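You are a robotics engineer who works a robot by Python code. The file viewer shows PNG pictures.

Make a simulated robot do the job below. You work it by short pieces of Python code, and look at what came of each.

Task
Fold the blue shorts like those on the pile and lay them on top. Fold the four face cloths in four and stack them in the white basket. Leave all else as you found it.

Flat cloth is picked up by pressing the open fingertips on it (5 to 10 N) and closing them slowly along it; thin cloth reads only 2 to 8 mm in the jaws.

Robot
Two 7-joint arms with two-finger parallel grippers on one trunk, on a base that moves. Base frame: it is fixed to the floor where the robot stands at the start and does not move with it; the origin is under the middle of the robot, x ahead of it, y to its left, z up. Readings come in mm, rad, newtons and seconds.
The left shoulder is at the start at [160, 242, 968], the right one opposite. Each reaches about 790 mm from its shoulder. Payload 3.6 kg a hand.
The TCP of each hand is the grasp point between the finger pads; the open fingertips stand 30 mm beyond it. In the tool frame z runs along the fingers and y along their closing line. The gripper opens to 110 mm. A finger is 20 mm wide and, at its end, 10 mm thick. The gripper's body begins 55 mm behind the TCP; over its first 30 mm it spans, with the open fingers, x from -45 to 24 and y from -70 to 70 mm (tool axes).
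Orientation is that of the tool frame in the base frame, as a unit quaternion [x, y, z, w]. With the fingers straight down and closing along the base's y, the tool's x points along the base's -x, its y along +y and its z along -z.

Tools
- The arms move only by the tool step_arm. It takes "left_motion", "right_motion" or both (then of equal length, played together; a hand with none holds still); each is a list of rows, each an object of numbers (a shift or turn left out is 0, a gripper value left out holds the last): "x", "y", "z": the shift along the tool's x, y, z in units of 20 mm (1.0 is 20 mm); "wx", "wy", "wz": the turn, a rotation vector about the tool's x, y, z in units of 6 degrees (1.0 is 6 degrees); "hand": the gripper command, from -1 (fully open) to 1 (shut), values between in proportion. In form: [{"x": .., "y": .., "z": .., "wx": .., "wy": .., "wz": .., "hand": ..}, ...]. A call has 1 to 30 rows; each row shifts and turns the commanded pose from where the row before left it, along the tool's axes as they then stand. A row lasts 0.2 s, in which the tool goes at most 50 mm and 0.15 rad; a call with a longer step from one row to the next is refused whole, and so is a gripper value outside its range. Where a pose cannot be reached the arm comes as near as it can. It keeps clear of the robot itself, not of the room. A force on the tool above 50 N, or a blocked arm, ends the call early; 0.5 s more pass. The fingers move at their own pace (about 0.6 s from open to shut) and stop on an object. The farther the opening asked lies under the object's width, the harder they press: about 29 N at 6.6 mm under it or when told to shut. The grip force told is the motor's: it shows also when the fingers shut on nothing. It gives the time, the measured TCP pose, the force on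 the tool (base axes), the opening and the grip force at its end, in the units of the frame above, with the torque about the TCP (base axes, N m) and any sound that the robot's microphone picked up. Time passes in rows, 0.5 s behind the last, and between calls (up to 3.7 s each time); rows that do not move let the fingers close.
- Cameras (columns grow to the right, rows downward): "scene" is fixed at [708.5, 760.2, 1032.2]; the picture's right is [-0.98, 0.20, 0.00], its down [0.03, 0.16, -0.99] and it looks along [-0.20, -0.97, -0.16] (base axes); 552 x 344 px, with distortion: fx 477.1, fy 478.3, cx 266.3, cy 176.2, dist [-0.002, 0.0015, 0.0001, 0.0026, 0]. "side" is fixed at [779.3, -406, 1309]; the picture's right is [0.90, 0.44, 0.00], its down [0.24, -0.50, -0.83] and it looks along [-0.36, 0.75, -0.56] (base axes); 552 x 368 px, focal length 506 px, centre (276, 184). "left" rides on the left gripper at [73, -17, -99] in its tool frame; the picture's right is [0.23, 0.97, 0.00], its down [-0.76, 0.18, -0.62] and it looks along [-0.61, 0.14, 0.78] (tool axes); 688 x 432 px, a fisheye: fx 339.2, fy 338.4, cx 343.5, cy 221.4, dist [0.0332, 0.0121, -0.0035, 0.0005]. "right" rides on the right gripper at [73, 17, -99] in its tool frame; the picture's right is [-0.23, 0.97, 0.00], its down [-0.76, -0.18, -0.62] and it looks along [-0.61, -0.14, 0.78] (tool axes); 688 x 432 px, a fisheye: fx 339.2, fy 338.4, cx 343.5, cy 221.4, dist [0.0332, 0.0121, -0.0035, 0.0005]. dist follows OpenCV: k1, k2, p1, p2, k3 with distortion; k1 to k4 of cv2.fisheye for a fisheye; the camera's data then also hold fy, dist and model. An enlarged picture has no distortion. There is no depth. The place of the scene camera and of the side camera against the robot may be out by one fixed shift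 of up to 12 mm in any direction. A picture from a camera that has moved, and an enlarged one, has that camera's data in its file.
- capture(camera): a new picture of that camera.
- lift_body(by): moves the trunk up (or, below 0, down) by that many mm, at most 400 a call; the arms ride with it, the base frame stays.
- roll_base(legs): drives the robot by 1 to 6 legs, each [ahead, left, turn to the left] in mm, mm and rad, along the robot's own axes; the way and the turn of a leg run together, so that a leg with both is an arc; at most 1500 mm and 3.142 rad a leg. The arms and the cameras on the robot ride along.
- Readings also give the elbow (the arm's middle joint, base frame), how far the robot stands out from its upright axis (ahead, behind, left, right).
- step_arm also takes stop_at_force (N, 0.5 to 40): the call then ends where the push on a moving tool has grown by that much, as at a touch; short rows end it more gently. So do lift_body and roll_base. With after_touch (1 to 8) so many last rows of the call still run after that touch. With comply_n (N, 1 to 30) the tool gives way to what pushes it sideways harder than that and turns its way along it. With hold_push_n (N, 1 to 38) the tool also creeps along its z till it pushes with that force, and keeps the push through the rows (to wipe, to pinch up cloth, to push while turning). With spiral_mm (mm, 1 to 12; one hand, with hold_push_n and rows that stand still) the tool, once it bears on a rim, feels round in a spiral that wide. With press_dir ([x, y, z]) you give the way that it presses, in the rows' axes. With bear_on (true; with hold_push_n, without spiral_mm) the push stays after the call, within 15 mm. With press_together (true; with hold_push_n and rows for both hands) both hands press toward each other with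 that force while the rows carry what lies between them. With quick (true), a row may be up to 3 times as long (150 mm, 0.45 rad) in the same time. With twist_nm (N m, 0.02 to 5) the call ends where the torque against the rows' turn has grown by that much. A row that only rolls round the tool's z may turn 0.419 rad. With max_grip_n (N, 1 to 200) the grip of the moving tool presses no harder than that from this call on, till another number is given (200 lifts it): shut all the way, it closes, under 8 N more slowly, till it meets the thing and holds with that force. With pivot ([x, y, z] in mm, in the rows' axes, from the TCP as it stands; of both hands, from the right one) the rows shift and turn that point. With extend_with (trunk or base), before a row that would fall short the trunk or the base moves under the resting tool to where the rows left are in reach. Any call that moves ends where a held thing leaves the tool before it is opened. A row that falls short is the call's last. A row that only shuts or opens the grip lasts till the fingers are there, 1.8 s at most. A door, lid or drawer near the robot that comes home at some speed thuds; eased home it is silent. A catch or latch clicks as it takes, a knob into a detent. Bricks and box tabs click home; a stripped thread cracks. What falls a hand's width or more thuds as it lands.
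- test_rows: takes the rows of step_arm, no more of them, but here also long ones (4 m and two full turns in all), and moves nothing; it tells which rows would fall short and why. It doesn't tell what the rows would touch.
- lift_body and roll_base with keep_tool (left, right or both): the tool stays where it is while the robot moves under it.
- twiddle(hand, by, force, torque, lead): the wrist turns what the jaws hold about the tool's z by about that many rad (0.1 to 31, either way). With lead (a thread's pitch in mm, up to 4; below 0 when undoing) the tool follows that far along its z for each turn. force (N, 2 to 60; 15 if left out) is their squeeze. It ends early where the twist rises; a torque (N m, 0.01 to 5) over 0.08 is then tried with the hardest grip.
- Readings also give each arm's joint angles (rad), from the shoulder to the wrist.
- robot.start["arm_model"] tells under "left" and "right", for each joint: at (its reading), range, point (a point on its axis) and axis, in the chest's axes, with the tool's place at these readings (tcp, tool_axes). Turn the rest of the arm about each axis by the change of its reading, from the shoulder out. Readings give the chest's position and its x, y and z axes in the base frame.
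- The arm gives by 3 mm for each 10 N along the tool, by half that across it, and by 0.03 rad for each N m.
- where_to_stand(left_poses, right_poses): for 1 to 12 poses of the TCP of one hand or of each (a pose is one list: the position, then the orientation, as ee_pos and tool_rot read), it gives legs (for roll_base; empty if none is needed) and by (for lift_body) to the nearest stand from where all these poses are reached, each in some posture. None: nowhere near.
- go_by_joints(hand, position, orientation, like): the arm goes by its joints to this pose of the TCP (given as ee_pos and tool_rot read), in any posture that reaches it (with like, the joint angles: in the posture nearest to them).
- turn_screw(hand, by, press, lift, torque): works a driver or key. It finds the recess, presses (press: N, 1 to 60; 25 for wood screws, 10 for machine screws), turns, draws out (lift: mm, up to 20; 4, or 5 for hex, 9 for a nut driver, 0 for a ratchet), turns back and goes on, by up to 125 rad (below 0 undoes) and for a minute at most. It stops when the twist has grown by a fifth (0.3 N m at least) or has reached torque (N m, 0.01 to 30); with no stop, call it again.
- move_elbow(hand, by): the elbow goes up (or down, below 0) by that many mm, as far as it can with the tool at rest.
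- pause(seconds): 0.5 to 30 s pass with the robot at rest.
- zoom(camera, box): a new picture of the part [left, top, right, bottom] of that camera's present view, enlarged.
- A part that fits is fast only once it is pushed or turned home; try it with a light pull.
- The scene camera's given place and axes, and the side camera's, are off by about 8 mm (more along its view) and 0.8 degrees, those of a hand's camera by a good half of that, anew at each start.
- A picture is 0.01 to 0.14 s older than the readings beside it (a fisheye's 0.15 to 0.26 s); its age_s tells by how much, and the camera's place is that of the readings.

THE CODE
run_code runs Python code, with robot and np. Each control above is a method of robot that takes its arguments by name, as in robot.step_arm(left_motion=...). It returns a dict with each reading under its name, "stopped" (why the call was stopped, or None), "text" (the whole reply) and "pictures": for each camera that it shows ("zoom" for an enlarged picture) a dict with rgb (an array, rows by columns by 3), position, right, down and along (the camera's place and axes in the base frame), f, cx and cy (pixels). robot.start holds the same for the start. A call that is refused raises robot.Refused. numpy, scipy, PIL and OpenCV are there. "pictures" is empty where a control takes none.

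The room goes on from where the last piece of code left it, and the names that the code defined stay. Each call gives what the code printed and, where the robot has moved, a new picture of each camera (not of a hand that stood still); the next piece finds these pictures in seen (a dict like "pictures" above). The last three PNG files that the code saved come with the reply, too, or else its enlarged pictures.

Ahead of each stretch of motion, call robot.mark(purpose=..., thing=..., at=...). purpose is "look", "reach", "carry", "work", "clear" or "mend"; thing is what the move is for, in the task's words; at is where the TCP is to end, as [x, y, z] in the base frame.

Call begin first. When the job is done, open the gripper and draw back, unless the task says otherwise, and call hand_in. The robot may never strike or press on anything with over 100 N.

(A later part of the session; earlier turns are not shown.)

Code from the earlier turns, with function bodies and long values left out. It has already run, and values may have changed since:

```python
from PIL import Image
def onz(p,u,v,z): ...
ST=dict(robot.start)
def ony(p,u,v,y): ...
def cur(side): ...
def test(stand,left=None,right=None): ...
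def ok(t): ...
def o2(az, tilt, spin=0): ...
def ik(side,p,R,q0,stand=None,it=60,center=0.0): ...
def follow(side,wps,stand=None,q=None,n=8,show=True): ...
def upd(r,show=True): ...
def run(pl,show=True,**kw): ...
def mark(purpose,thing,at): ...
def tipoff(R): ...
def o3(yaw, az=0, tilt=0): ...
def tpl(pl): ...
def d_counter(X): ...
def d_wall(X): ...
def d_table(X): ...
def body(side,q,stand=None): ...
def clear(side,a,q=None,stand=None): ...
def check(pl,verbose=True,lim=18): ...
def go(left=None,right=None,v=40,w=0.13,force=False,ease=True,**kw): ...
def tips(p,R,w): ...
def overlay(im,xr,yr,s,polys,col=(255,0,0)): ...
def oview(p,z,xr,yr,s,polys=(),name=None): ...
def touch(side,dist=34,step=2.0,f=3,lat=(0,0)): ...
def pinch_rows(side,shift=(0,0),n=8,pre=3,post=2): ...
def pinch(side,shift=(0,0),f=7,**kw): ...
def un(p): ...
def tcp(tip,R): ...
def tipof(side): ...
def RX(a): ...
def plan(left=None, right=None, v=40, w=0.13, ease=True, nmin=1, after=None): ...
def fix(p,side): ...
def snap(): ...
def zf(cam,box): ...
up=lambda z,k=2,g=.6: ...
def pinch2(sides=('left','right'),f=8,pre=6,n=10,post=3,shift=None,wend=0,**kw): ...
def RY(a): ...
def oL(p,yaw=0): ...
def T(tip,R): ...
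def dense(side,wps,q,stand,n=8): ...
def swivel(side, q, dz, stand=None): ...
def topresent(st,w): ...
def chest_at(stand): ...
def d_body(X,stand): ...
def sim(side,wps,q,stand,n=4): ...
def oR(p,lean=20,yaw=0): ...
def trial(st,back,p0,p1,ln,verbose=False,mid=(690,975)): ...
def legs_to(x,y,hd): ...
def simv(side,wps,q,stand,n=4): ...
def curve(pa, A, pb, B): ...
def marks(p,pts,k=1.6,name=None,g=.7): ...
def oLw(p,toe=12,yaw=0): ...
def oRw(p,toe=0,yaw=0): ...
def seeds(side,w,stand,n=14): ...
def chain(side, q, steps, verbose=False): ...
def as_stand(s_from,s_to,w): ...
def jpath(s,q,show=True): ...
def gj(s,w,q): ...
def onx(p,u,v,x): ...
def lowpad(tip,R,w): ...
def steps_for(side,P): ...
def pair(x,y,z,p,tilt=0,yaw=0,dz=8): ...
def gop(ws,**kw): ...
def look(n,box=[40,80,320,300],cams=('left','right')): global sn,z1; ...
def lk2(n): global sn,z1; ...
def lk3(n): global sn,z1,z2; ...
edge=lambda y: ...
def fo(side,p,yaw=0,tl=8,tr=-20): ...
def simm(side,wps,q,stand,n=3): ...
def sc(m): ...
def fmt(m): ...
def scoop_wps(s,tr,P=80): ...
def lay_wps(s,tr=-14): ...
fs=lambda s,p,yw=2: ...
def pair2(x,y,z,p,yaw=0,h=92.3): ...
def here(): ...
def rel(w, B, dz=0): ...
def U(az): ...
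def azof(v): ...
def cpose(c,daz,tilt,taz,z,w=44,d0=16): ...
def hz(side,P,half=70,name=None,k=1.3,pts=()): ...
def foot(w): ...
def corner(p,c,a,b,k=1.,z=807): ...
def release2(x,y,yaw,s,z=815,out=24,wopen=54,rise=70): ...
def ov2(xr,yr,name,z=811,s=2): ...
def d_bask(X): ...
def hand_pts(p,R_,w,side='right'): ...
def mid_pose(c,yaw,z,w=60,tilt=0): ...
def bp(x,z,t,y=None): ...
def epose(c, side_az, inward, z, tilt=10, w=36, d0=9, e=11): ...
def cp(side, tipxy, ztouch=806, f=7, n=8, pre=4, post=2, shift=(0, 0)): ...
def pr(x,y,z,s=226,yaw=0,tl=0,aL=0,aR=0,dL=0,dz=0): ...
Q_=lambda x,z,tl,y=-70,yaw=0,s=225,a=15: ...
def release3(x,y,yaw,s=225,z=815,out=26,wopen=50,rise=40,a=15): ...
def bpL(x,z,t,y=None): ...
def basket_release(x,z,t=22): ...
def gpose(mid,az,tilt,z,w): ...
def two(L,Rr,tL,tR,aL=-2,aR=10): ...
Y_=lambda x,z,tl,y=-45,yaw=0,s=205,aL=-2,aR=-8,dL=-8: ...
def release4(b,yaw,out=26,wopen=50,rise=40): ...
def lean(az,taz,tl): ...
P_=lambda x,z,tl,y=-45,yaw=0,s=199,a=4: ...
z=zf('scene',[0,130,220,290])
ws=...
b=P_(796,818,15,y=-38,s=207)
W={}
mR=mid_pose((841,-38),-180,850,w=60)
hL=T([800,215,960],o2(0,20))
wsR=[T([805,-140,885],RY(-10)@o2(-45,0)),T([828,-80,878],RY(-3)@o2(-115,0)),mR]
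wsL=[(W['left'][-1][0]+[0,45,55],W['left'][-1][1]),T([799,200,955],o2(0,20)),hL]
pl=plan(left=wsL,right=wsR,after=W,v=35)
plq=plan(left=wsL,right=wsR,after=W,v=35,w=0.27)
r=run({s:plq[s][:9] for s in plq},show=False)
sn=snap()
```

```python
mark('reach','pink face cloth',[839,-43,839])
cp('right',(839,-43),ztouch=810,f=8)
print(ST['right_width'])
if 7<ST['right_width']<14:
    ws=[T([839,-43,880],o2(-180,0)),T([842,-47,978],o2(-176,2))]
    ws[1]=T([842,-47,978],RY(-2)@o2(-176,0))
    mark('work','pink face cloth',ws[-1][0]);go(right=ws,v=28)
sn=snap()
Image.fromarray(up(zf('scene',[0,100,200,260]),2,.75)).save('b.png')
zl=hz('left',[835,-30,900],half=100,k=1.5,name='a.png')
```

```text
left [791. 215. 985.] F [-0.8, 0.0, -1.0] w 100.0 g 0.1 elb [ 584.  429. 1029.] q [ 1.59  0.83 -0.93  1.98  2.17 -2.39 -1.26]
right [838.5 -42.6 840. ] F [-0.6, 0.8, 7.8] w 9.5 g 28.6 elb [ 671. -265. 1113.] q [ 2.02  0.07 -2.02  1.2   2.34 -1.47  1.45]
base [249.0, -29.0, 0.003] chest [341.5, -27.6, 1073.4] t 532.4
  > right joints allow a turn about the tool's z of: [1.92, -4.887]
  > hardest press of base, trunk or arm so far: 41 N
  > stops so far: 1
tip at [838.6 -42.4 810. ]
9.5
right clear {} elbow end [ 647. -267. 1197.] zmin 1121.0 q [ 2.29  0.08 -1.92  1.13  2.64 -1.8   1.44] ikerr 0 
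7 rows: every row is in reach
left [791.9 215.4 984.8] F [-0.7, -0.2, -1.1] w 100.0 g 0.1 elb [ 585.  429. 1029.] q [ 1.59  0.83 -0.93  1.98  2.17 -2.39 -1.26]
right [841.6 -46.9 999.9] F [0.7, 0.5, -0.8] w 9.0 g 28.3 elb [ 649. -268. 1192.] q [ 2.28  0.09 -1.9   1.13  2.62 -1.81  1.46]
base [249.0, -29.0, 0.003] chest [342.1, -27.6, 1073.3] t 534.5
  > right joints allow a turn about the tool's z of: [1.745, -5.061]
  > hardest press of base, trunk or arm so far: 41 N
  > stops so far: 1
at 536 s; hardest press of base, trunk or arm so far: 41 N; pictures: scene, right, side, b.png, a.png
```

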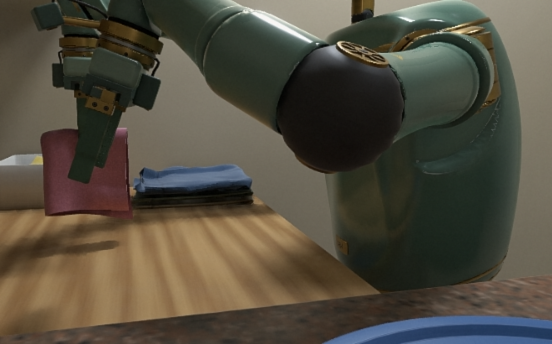

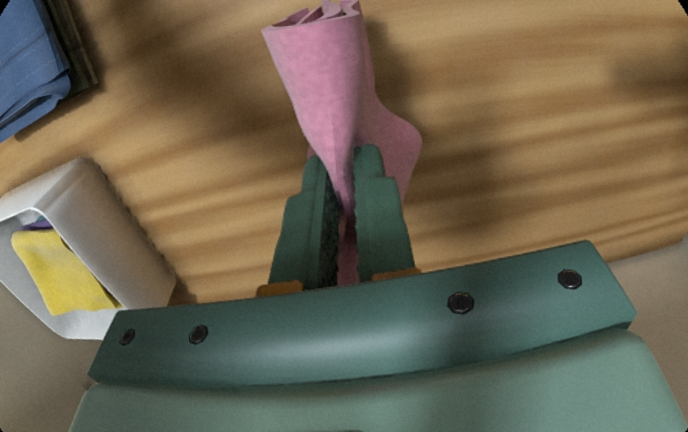

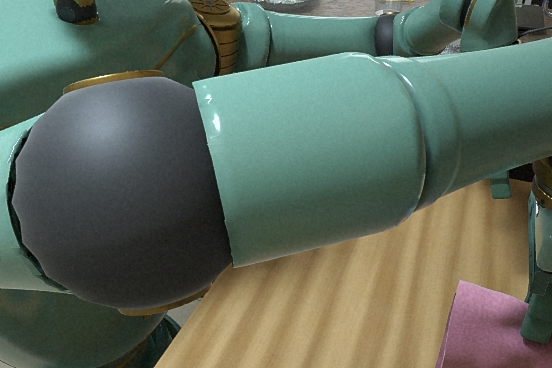

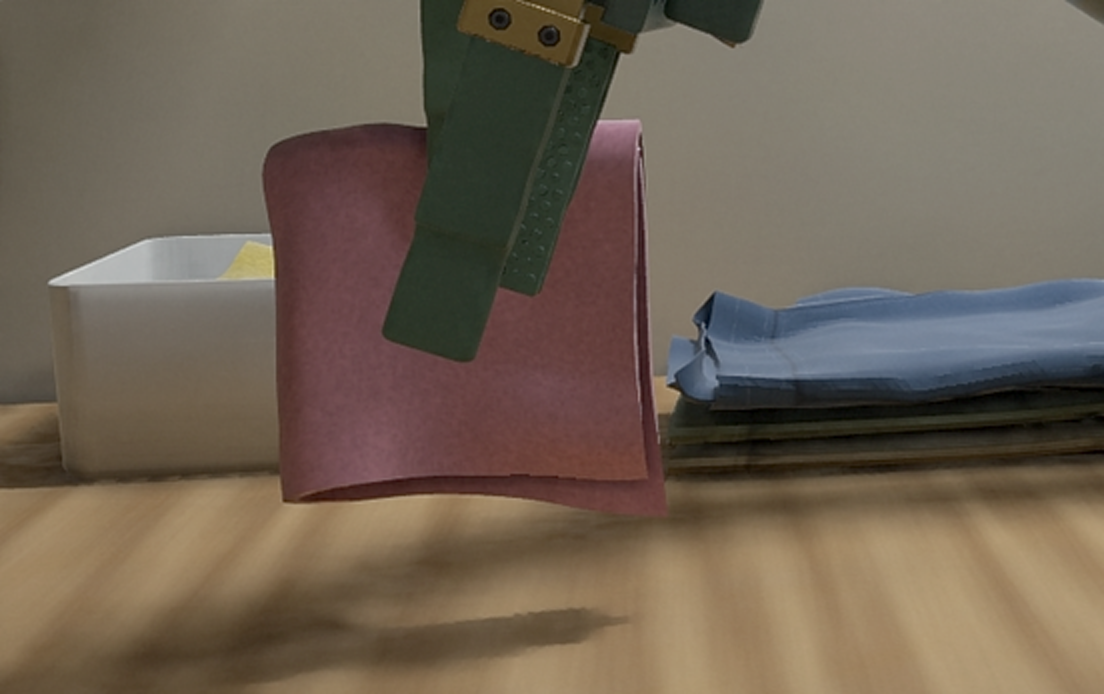

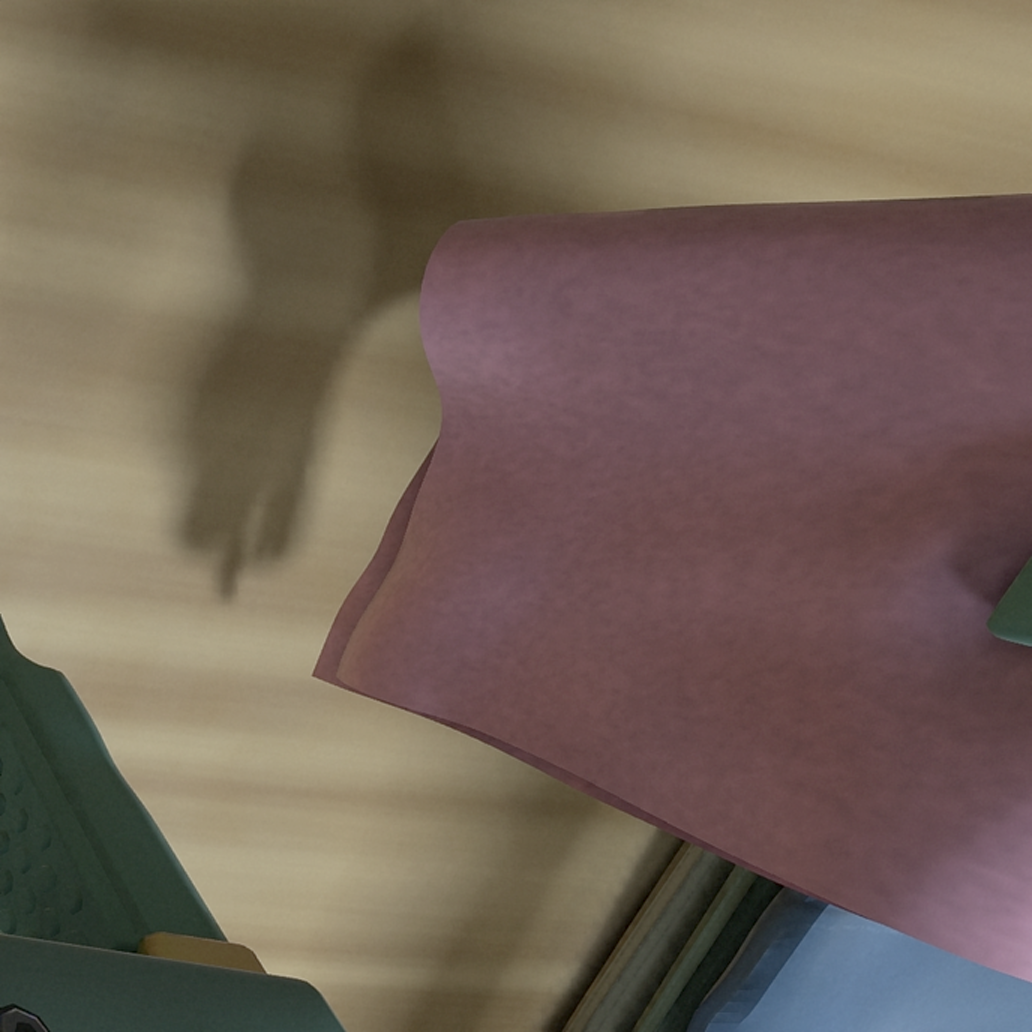

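```python
zr=zf('right',[250,0,390,70]);Image.fromarray(up(zr,1.5,.7)).save('a.png')
zs=zf('scene',[105,185,150,228]);Image.fromarray(up(zs,1.8,.65)).save('b.png')
```

```text
at 536 s; hardest press of base, trunk or arm so far: 41 N; pictures: a.png, b.png
```

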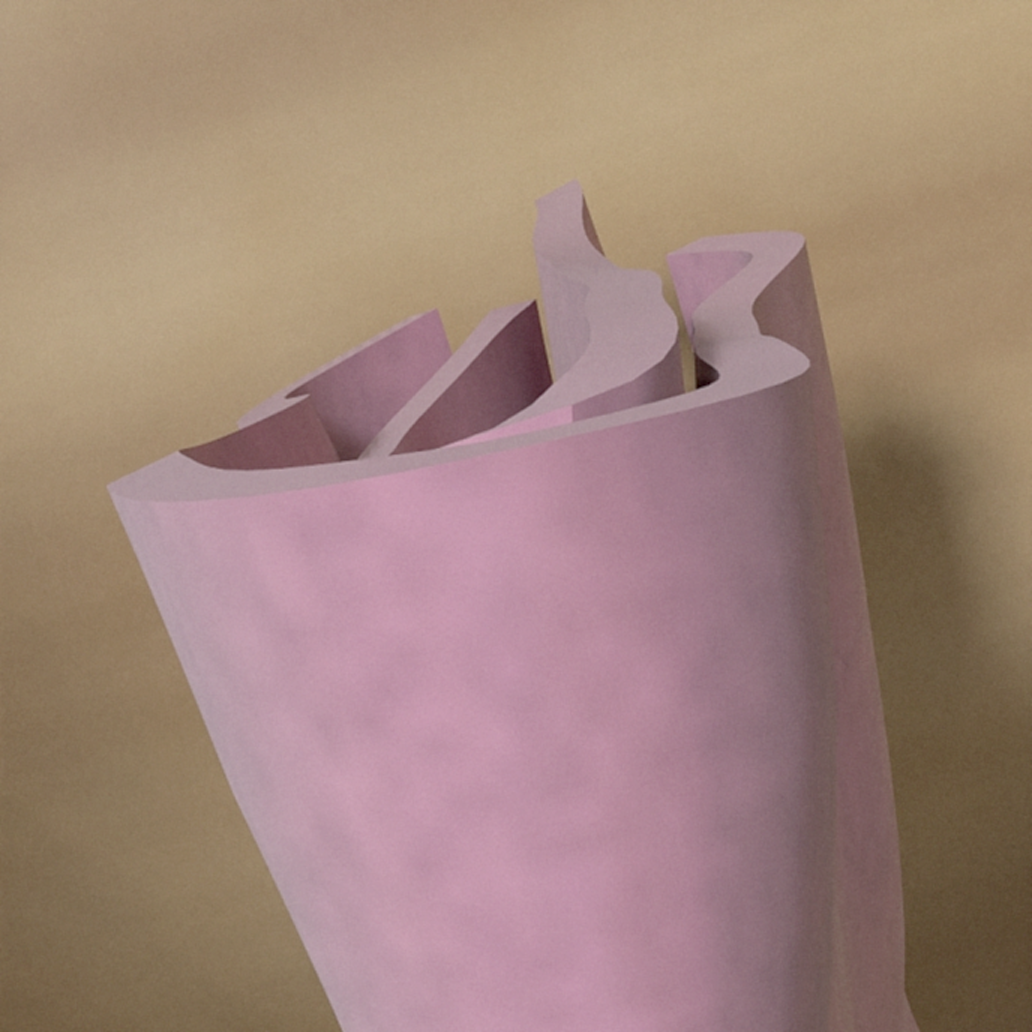

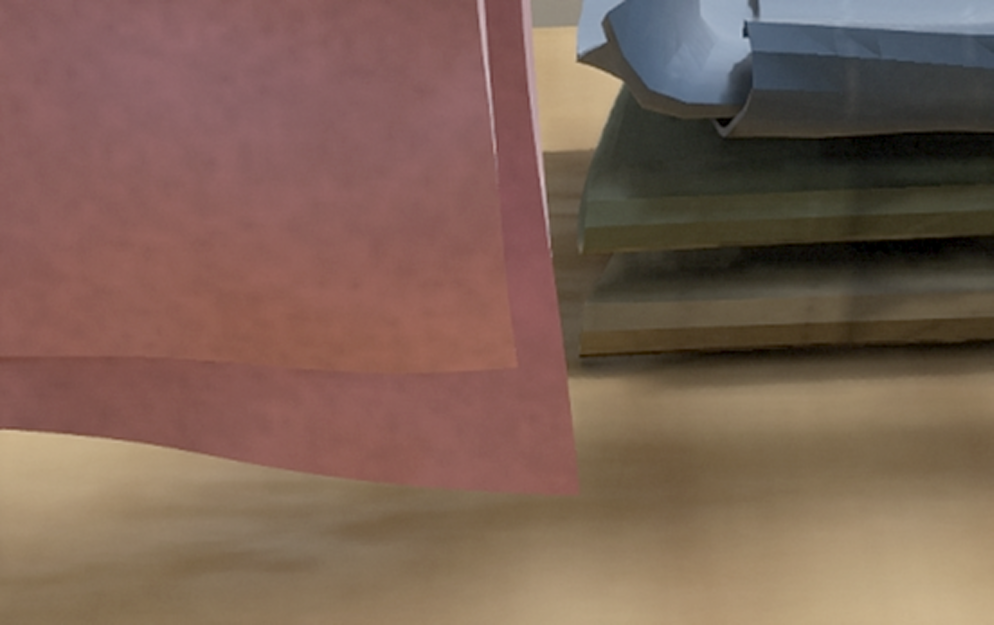

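```python
ws=[T([880,-160,1042],RY(-12)@o2(-142,0)),T([985,-400,1060],RY(-32)@o2(-92,0)),bp(1034,1050,40),bp(1052,1032,44)]
mark('carry','pink face cloth',ws[-1][0]);go(right=ws,v=38)
sn=snap()
z=zf('scene',[0,80,160,220]);Image.fromarray(up(z,2,.75)).save('b.png')
Image.fromarray(up(sn['right'],1.6,.7)).save('c.png')
zl=hz('left',[1000,-450,900],half=60,k=1.5,name='a.png')
```

```text
right clear {'hand-wall': 26} elbow end [ 625. -434. 1107.] zmin 1107.0 q [ 1.95  0.64 -1.25  0.67  1.73 -1.31 -1.26] ikerr 0 
16 rows: every row is in reach
left [791.8 215.5 984.5] F [-0.9, -0.2, -1.0] w 100.0 g 0.0 elb [ 584.  429. 1029.] q [ 1.59  0.83 -0.92  1.98  2.17 -2.39 -1.27]
right [1034.8 -449.9 1051.7] F [0.3, 0.2, -0.2] w 8.7 g 27.0 elb [ 625. -434. 1109.] q [ 1.96  0.64 -1.27  0.68  1.74 -1.31 -1.26]
base [249.0, -29.0, 0.003] chest [342.0, -27.8, 1074.0] t 540.4
  > right joints allow a turn about the tool's z of: [4.189, -1.745]
  > hardest press of base, trunk or arm so far: 41 N
  > stops so far: 1
at 542 s; hardest press of base, trunk or arm so far: 41 N; pictures: scene, right, side, b.png, c.png, a.png
```

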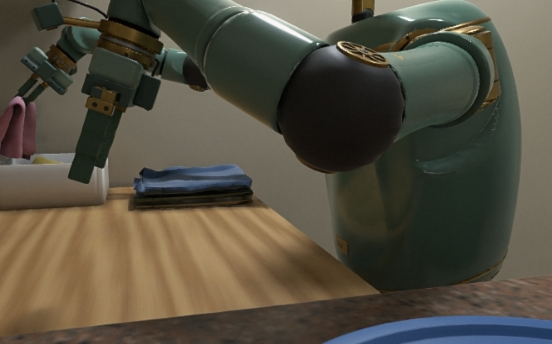

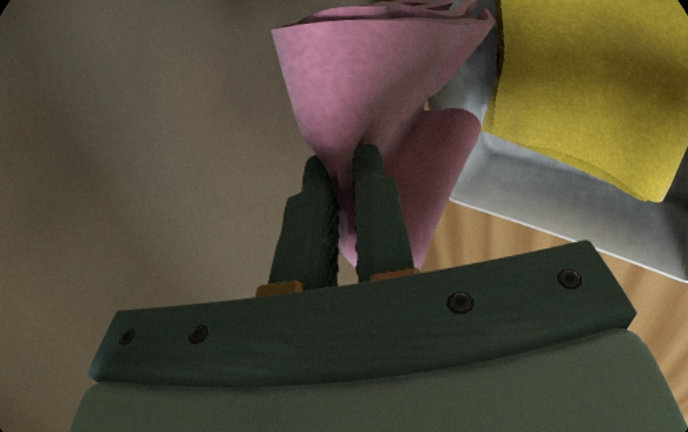

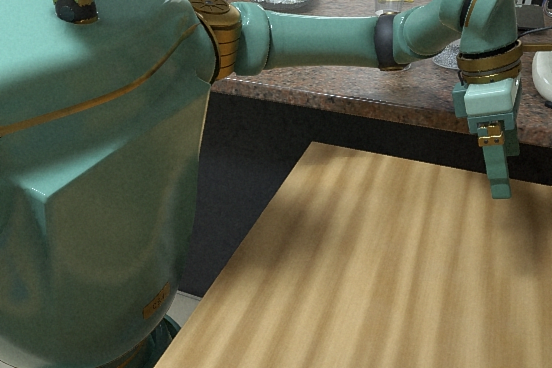

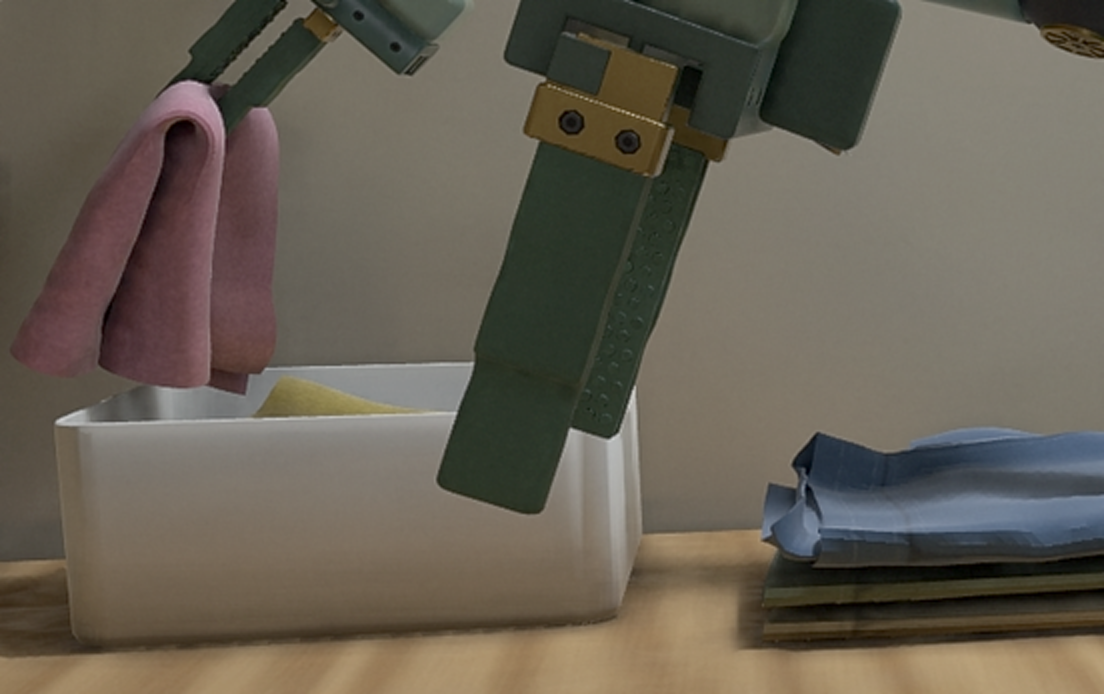

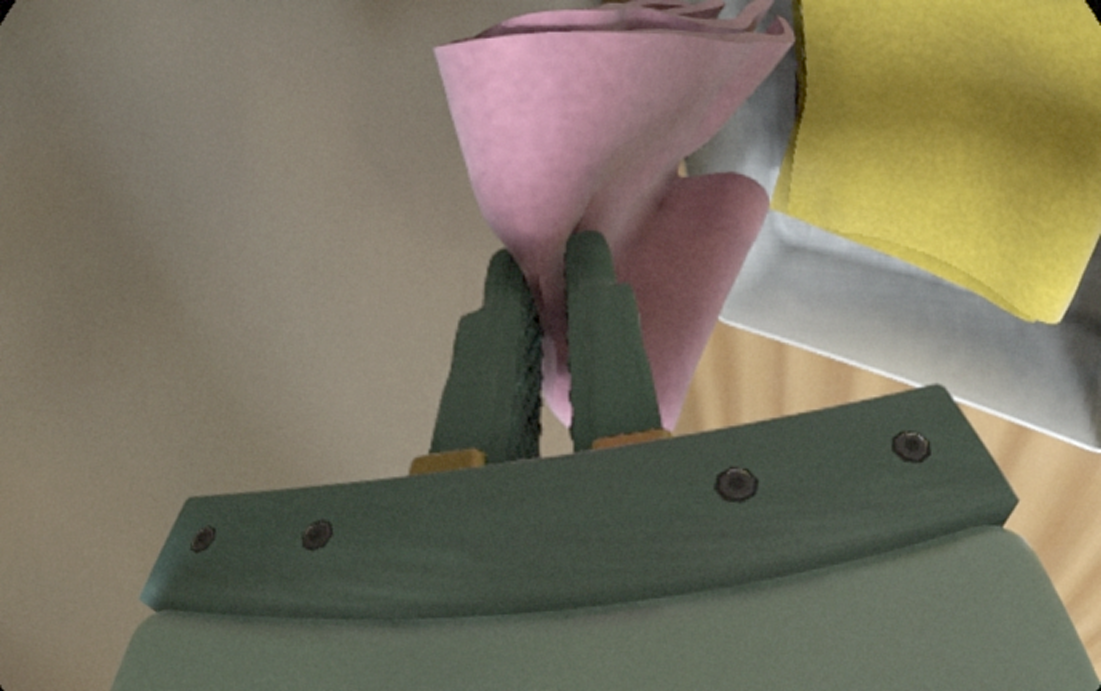

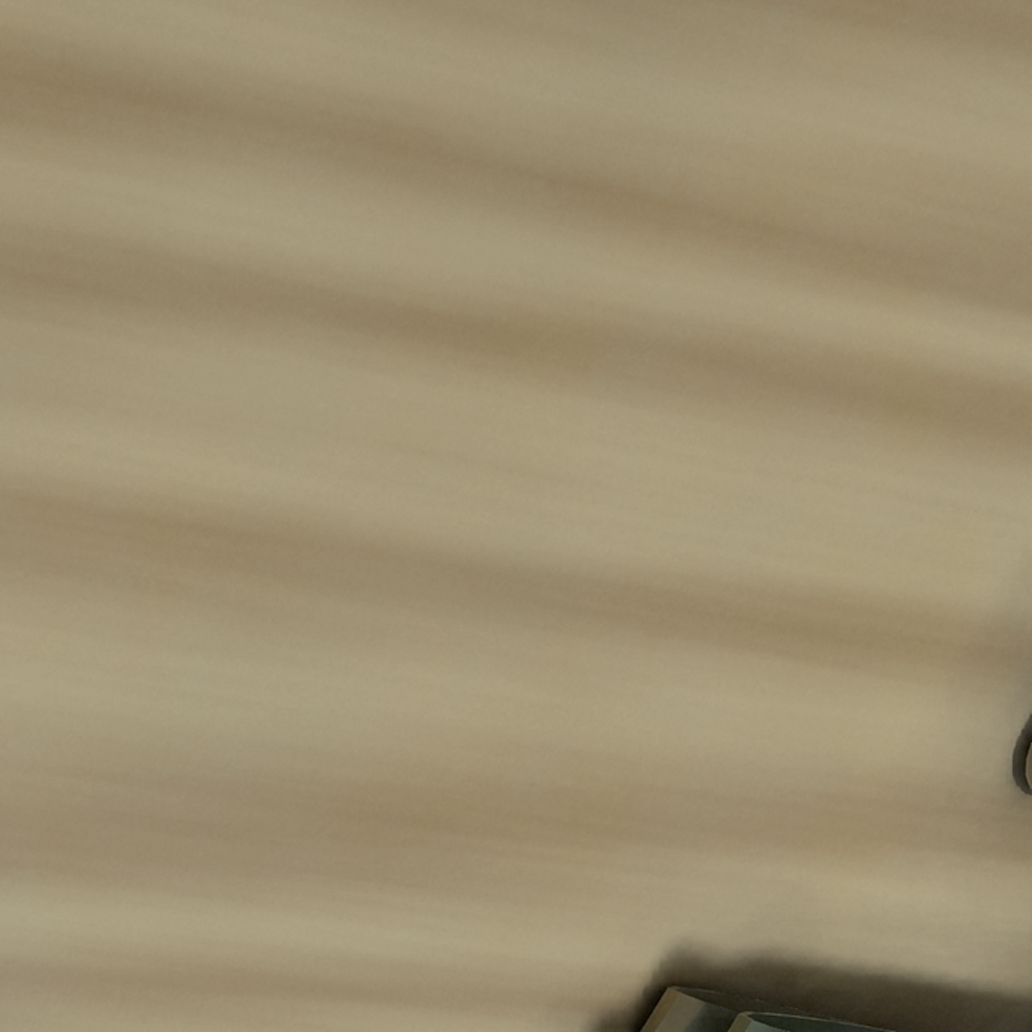

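```python
p=sn['right']
for nm,uv,zs in [('p tube end',(481,125),(905,915)),('p notch',(425,108),(905,915)),('p -y corner',(495,20),(900,915)),('yellow far',(498,50),(875,890)),('yellow far +y',(485,132),(865,875)),('yellow near +y',(662,200),(870,880))]:
    print(nm,[onz(p,*uv,zz).round() for zz in zs])
for uv,y in [((10,355),-400),((100,365),-420),((208,385),-410),((245,392),-520),((272,365),-520),((285,378),-515),((420,408),-510)]: print(uv,ony(z,uv[0]/2,uv[1]/2,y).round())
print('tip',ony(z,195/2,130/2,-450).round(),tipof('right').round())
```

```text
p tube end [array([1050., -420.,  905.]), array([1045., -425.,  915.])]
p notch [array([1097., -423.,  905.]), array([1090., -429.,  915.])]
p -y corner [array([1042., -493.,  900.]), array([1037., -496.,  915.])]
yellow far [array([1050., -467.,  875.]), array([1044., -471.,  890.])]
yellow far +y [array([1063., -393.,  865.]), array([1059., -398.,  875.])]
yellow near +y [array([ 912., -387.,  870.]), array([ 914., -393.,  880.])]
(10, 355) [1120. -400.  914.]
(100, 365) [1090. -420.  907.]
(208, 385) [1042. -410.  898.]
(245, 392) [1056. -520.  881.]
(272, 365) [1042. -520.  894.]
(285, 378) [1035. -515.  888.]
(420, 408) [ 971. -510.  872.]
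tip [1049. -450. 1013.] [1053. -449. 1033.]
at 542 s; hardest press of base, trunk or arm so far: 41 N; pictures: none, as the robot has not moved
```

```python
ws=[bp(1047,1016,44),bp(1040,999,44),bp(1013,986,42),bp(985,969,39),bp(965,951,35),bp(953,933,29),bp(945,918,22)]
mark('carry','pink face cloth',ws[-1][0]);go(right=ws,v=18,w=0.1)
sn=snap()
Image.fromarray(up(sn['right'],1.6,.7)).save('c.png')
z=zf('scene',[0,110,130,220]);Image.fromarray(up(z,2,.75)).save('b.png')
oview(sn['right'],895,(860,1140),(-600,-320),3,name='a.png');
```

```text
right clear {'arm-wall': 39, 'hand-wall': 26} elbow end [ 580. -494. 1076.] zmin 1074.0 q [ 1.85  0.89 -1.41  1.11  1.92 -1.61 -0.94] ikerr 0 
11 rows: every row is in reach
left [791.8 215.4 984.6] F [-0.5, 0.0, -1.1] w 100.0 g 0.1 elb [ 584.  429. 1029.] q [ 1.59  0.83 -0.93  1.98  2.17 -2.39 -1.26]
right [ 935.6 -456.8  943. ] F [0.2, 0.2, 0.0] w 8.7 g 26.9 elb [ 578. -495. 1077.] q [ 1.86  0.9  -1.42  1.12  1.93 -1.6  -0.94]
base [249.0, -29.0, 0.003] chest [342.4, -27.7, 1073.2] t 544.3
  > right joints allow a turn about the tool's z of: [4.014, -2.094]
  > hardest press of base, trunk or arm so far: 41 N
  > stops so far: 1
at 544 s; hardest press of base, trunk or arm so far: 41 N; pictures: scene, right, side, c.png, b.png, a.png
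```

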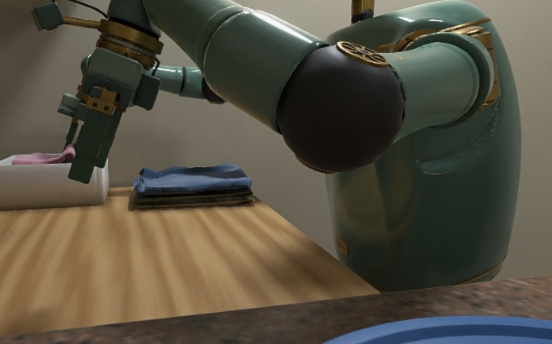

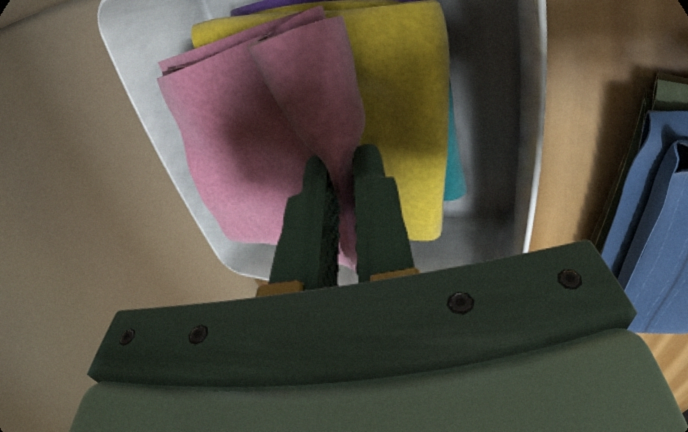

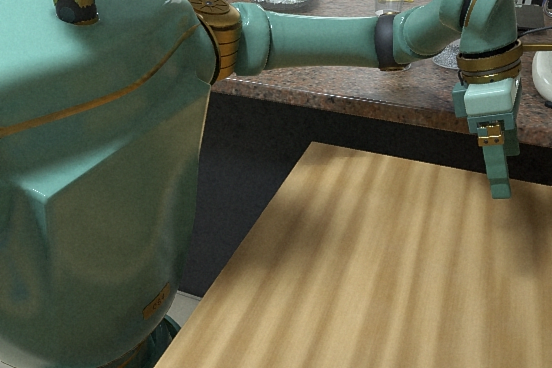

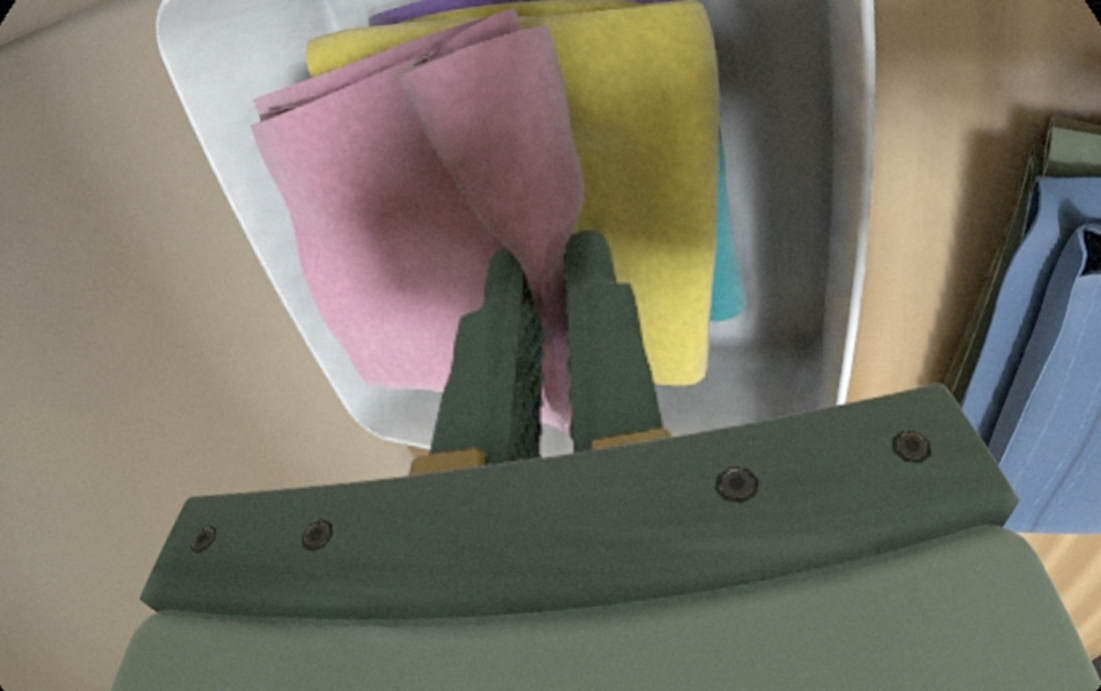

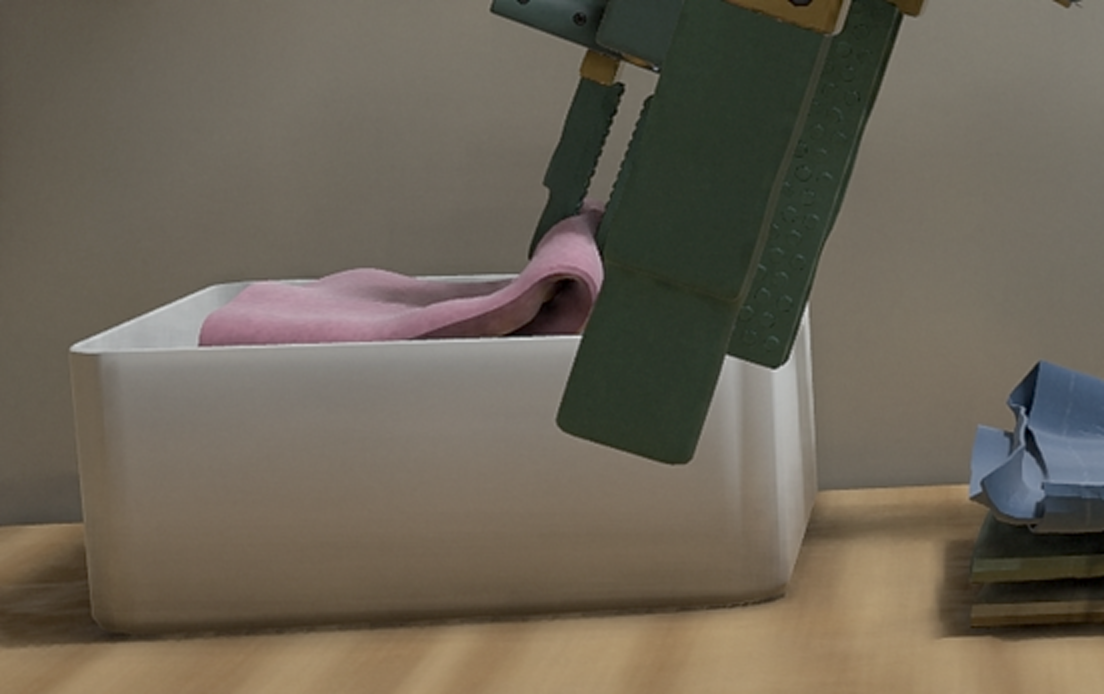

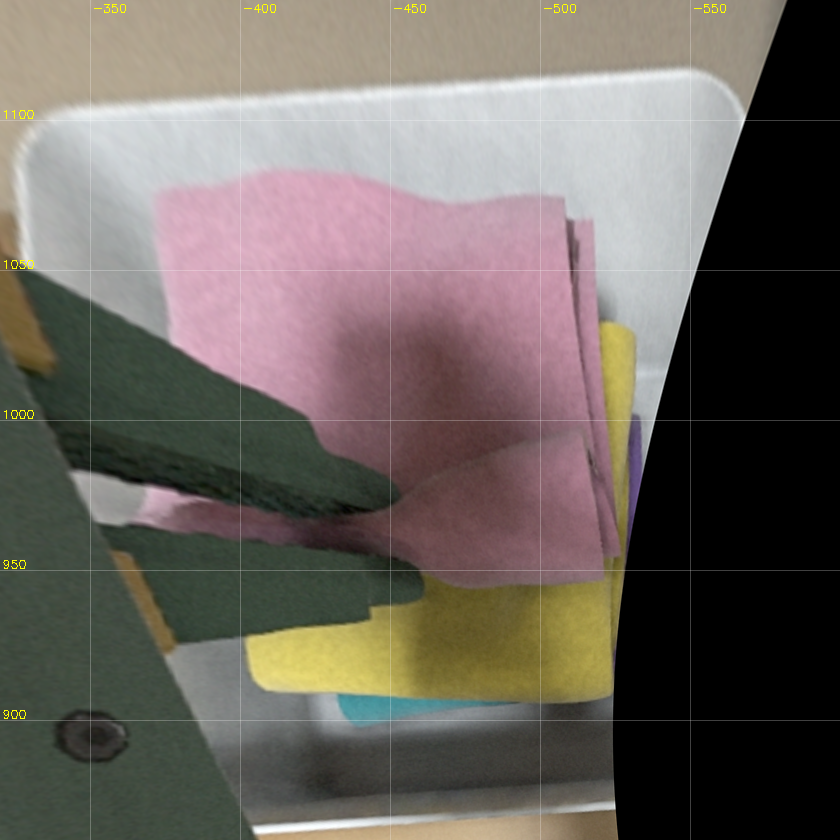

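```python
x,z_,t=940,914,22
a=[bp(942,915,t),bp(x-1,z_,t)+(18,),bp(x-4,z_+1,t)+(30,),bp(x-7,z_+2,t)+(38,),bp(x-8,z_+4,t),bp(x-9,z_+14,t)]
pl=plan(right=[bp(x-8,z_+45,t),bp(x+5,1020,t+2,y=-448)+(70,)],after={'right':a},v=32)
assert check(pl)
mark('clear','pink face cloth',pl['right'][-1][0]);run(pl)
sn=snap()
zr=hz('right',[990,-455,895],half=150,k=1.5,name='c.png')
oview(sn['right'],897,(860,1140),(-600,-320),3,name='a.png')
Image.fromarray(up(zf('scene',[0,110,130,220]),2,.75)).save('b.png')
```

```text
right clear {'arm-wall': 44, 'hand-wall': 27} elbow end [ 587. -481. 1120.] zmin 1075.0 q [ 2.05  0.84 -1.4   1.05  2.04 -1.82 -0.85] ikerr 0 
10 rows: every row is in reach
left [791.8 215.3 984.5] F [-0.8, -0.3, -1.0] w 100.0 g 0.1 elb [ 585.  429. 1029.] q [ 1.59  0.83 -0.93  1.98  2.18 -2.39 -1.26]
right [ 934.5 -444.6 1043.6] F [0.0, 0.1, 0.1] w 69.7 g 0.2 elb [ 586. -481. 1122.] q [ 2.06  0.84 -1.42  1.05  2.05 -1.82 -0.84]
base [249.0, -29.0, 0.003] chest [342.5, -27.8, 1072.9] t 547.0
  > right joints allow a turn about the tool's z of: [4.014, -2.269]
  > hardest press of base, trunk or arm so far: 41 N
  > stops so far: 1
at 547 s; hardest press of base, trunk or arm so far: 41 N; pictures: scene, right, side, c.png, a.png, b.png
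```

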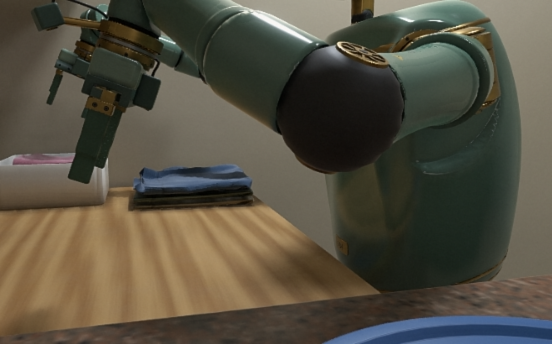

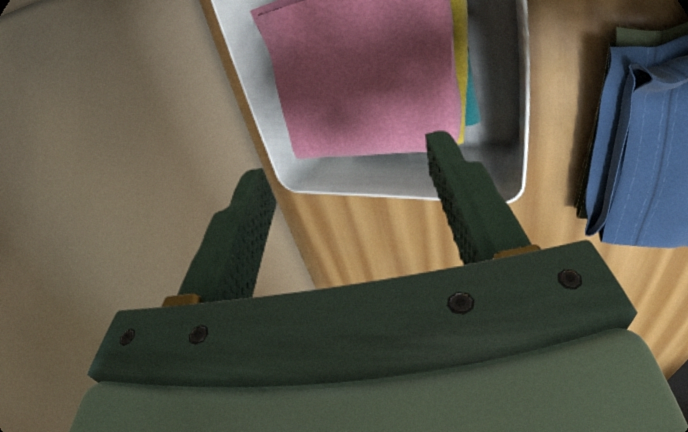

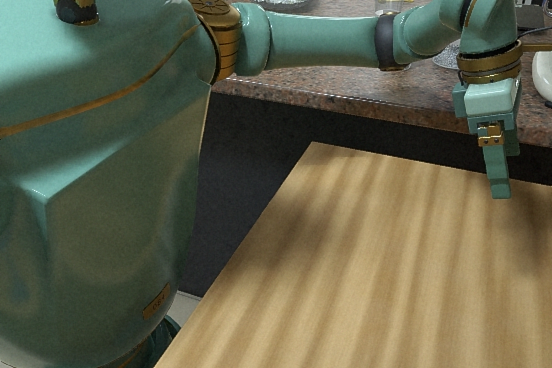

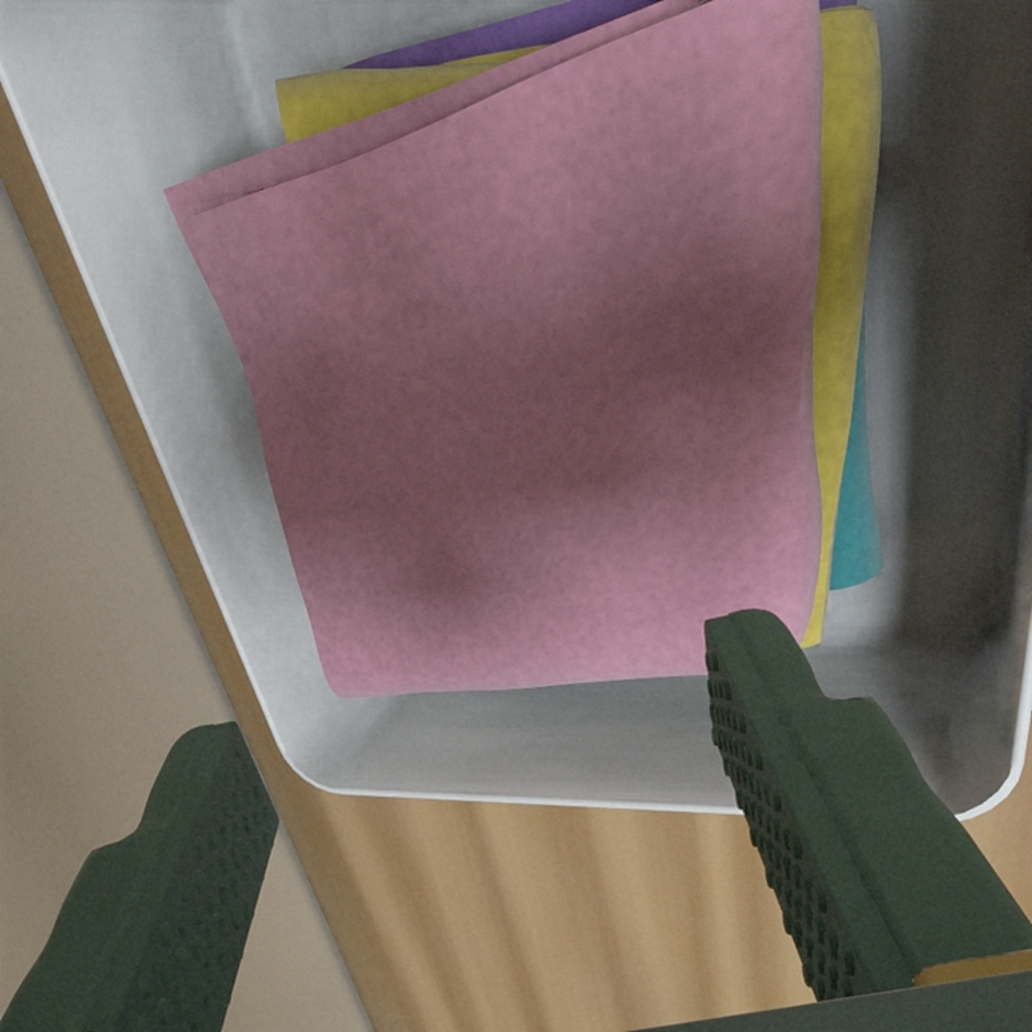

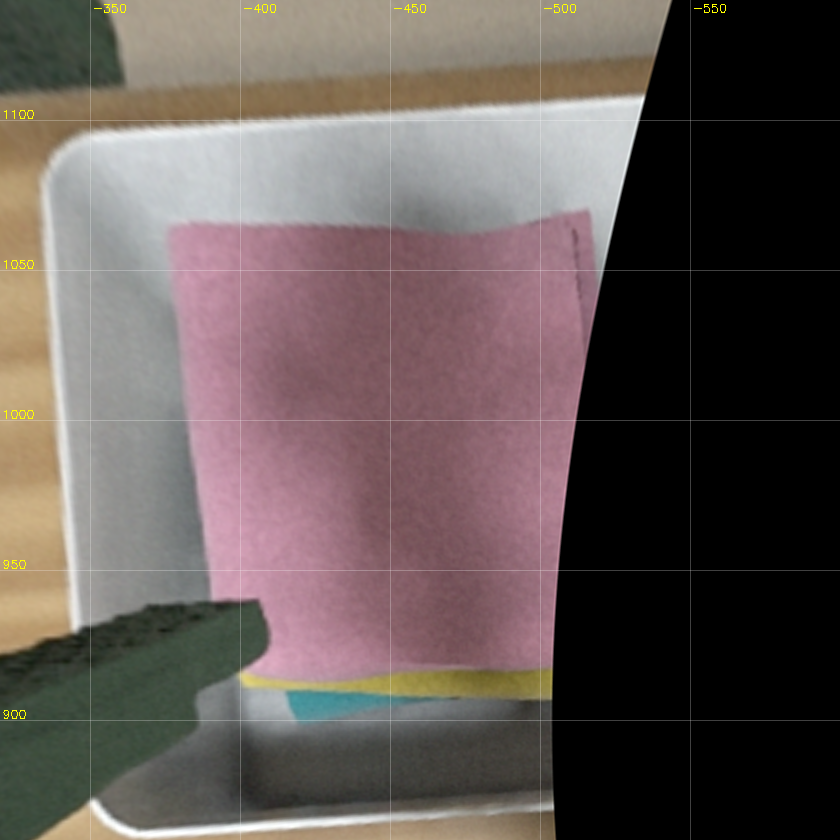

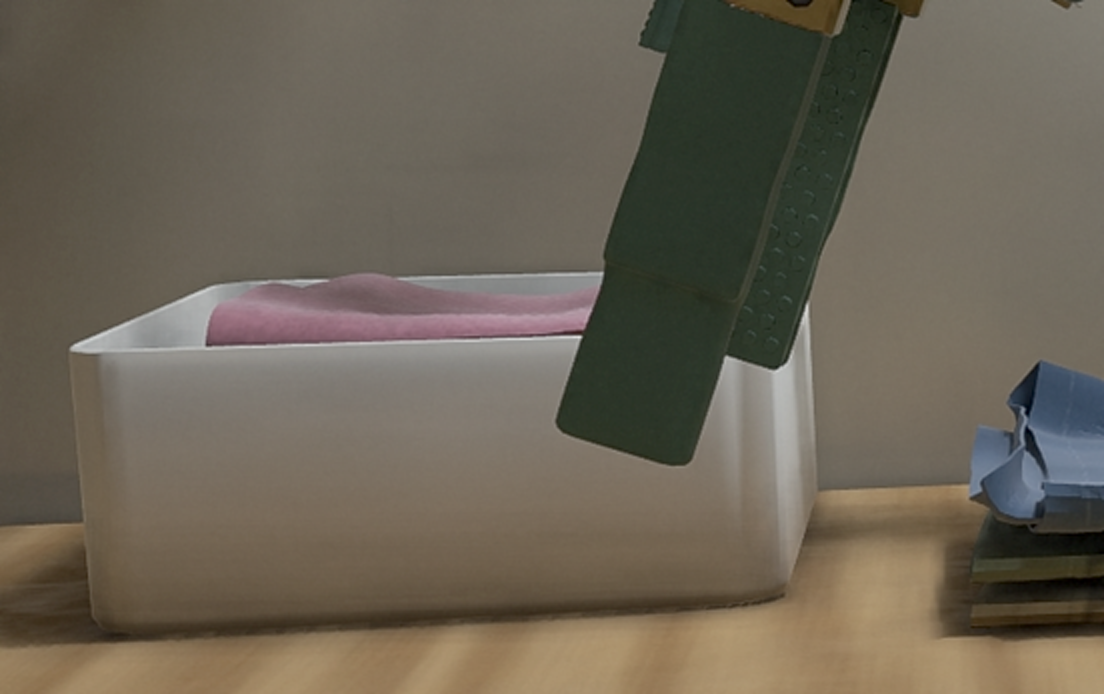

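```python
ws=[T([880,-400,1035],RY(-26)@o2(-75,0)),T([790,-300,1040],RY(-24)@o2(-50,0))+(100,)]
mark('clear','pink face cloth',ws[-1][0]);go(right=ws,v=38)
sn=snap()
zr=hz('right',[985,-455,890],half=110,k=1.5,name='a.png')
zp=hz('right',[665,-420,850],half=190,k=1.5,name='c.png')
Image.fromarray(up(zf('scene',[115,140,275,230]),2,.75)).save('b.png')
```

```text
right clear {'arm-wall': 27, 'hand-wall': 49} elbow end [ 539. -518. 1140.] zmin 1121.0 q [ 2.21  1.01 -1.46  1.97  2.25 -2.02 -0.64] ikerr 0 
7 rows: every row is in reach
left [791.7 215.5 984.6] F [-0.7, 0.0, -0.9] w 100.0 g 0.0 elb [ 584.  429. 1029.] q [ 1.59  0.83 -0.93  1.98  2.17 -2.39 -1.27]
right [ 779.3 -300.  1062.9] F [0.2, 0.1, 0.3] w 99.7 g 0.0 elb [ 537. -518. 1142.] q [ 2.22  1.01 -1.47  1.97  2.24 -2.02 -0.63]
base [249.0, -29.0, 0.003] chest [342.0, -27.6, 1073.7] t 548.7
  > right joints allow a turn about the tool's z of: [4.014, -2.793]
  > hardest press of base, trunk or arm so far: 41 N
  > stops so far: 1
at 549 s; hardest press of base, trunk or arm so far: 41 N; pictures: scene, right, side, a.png, c.png, b.png
```

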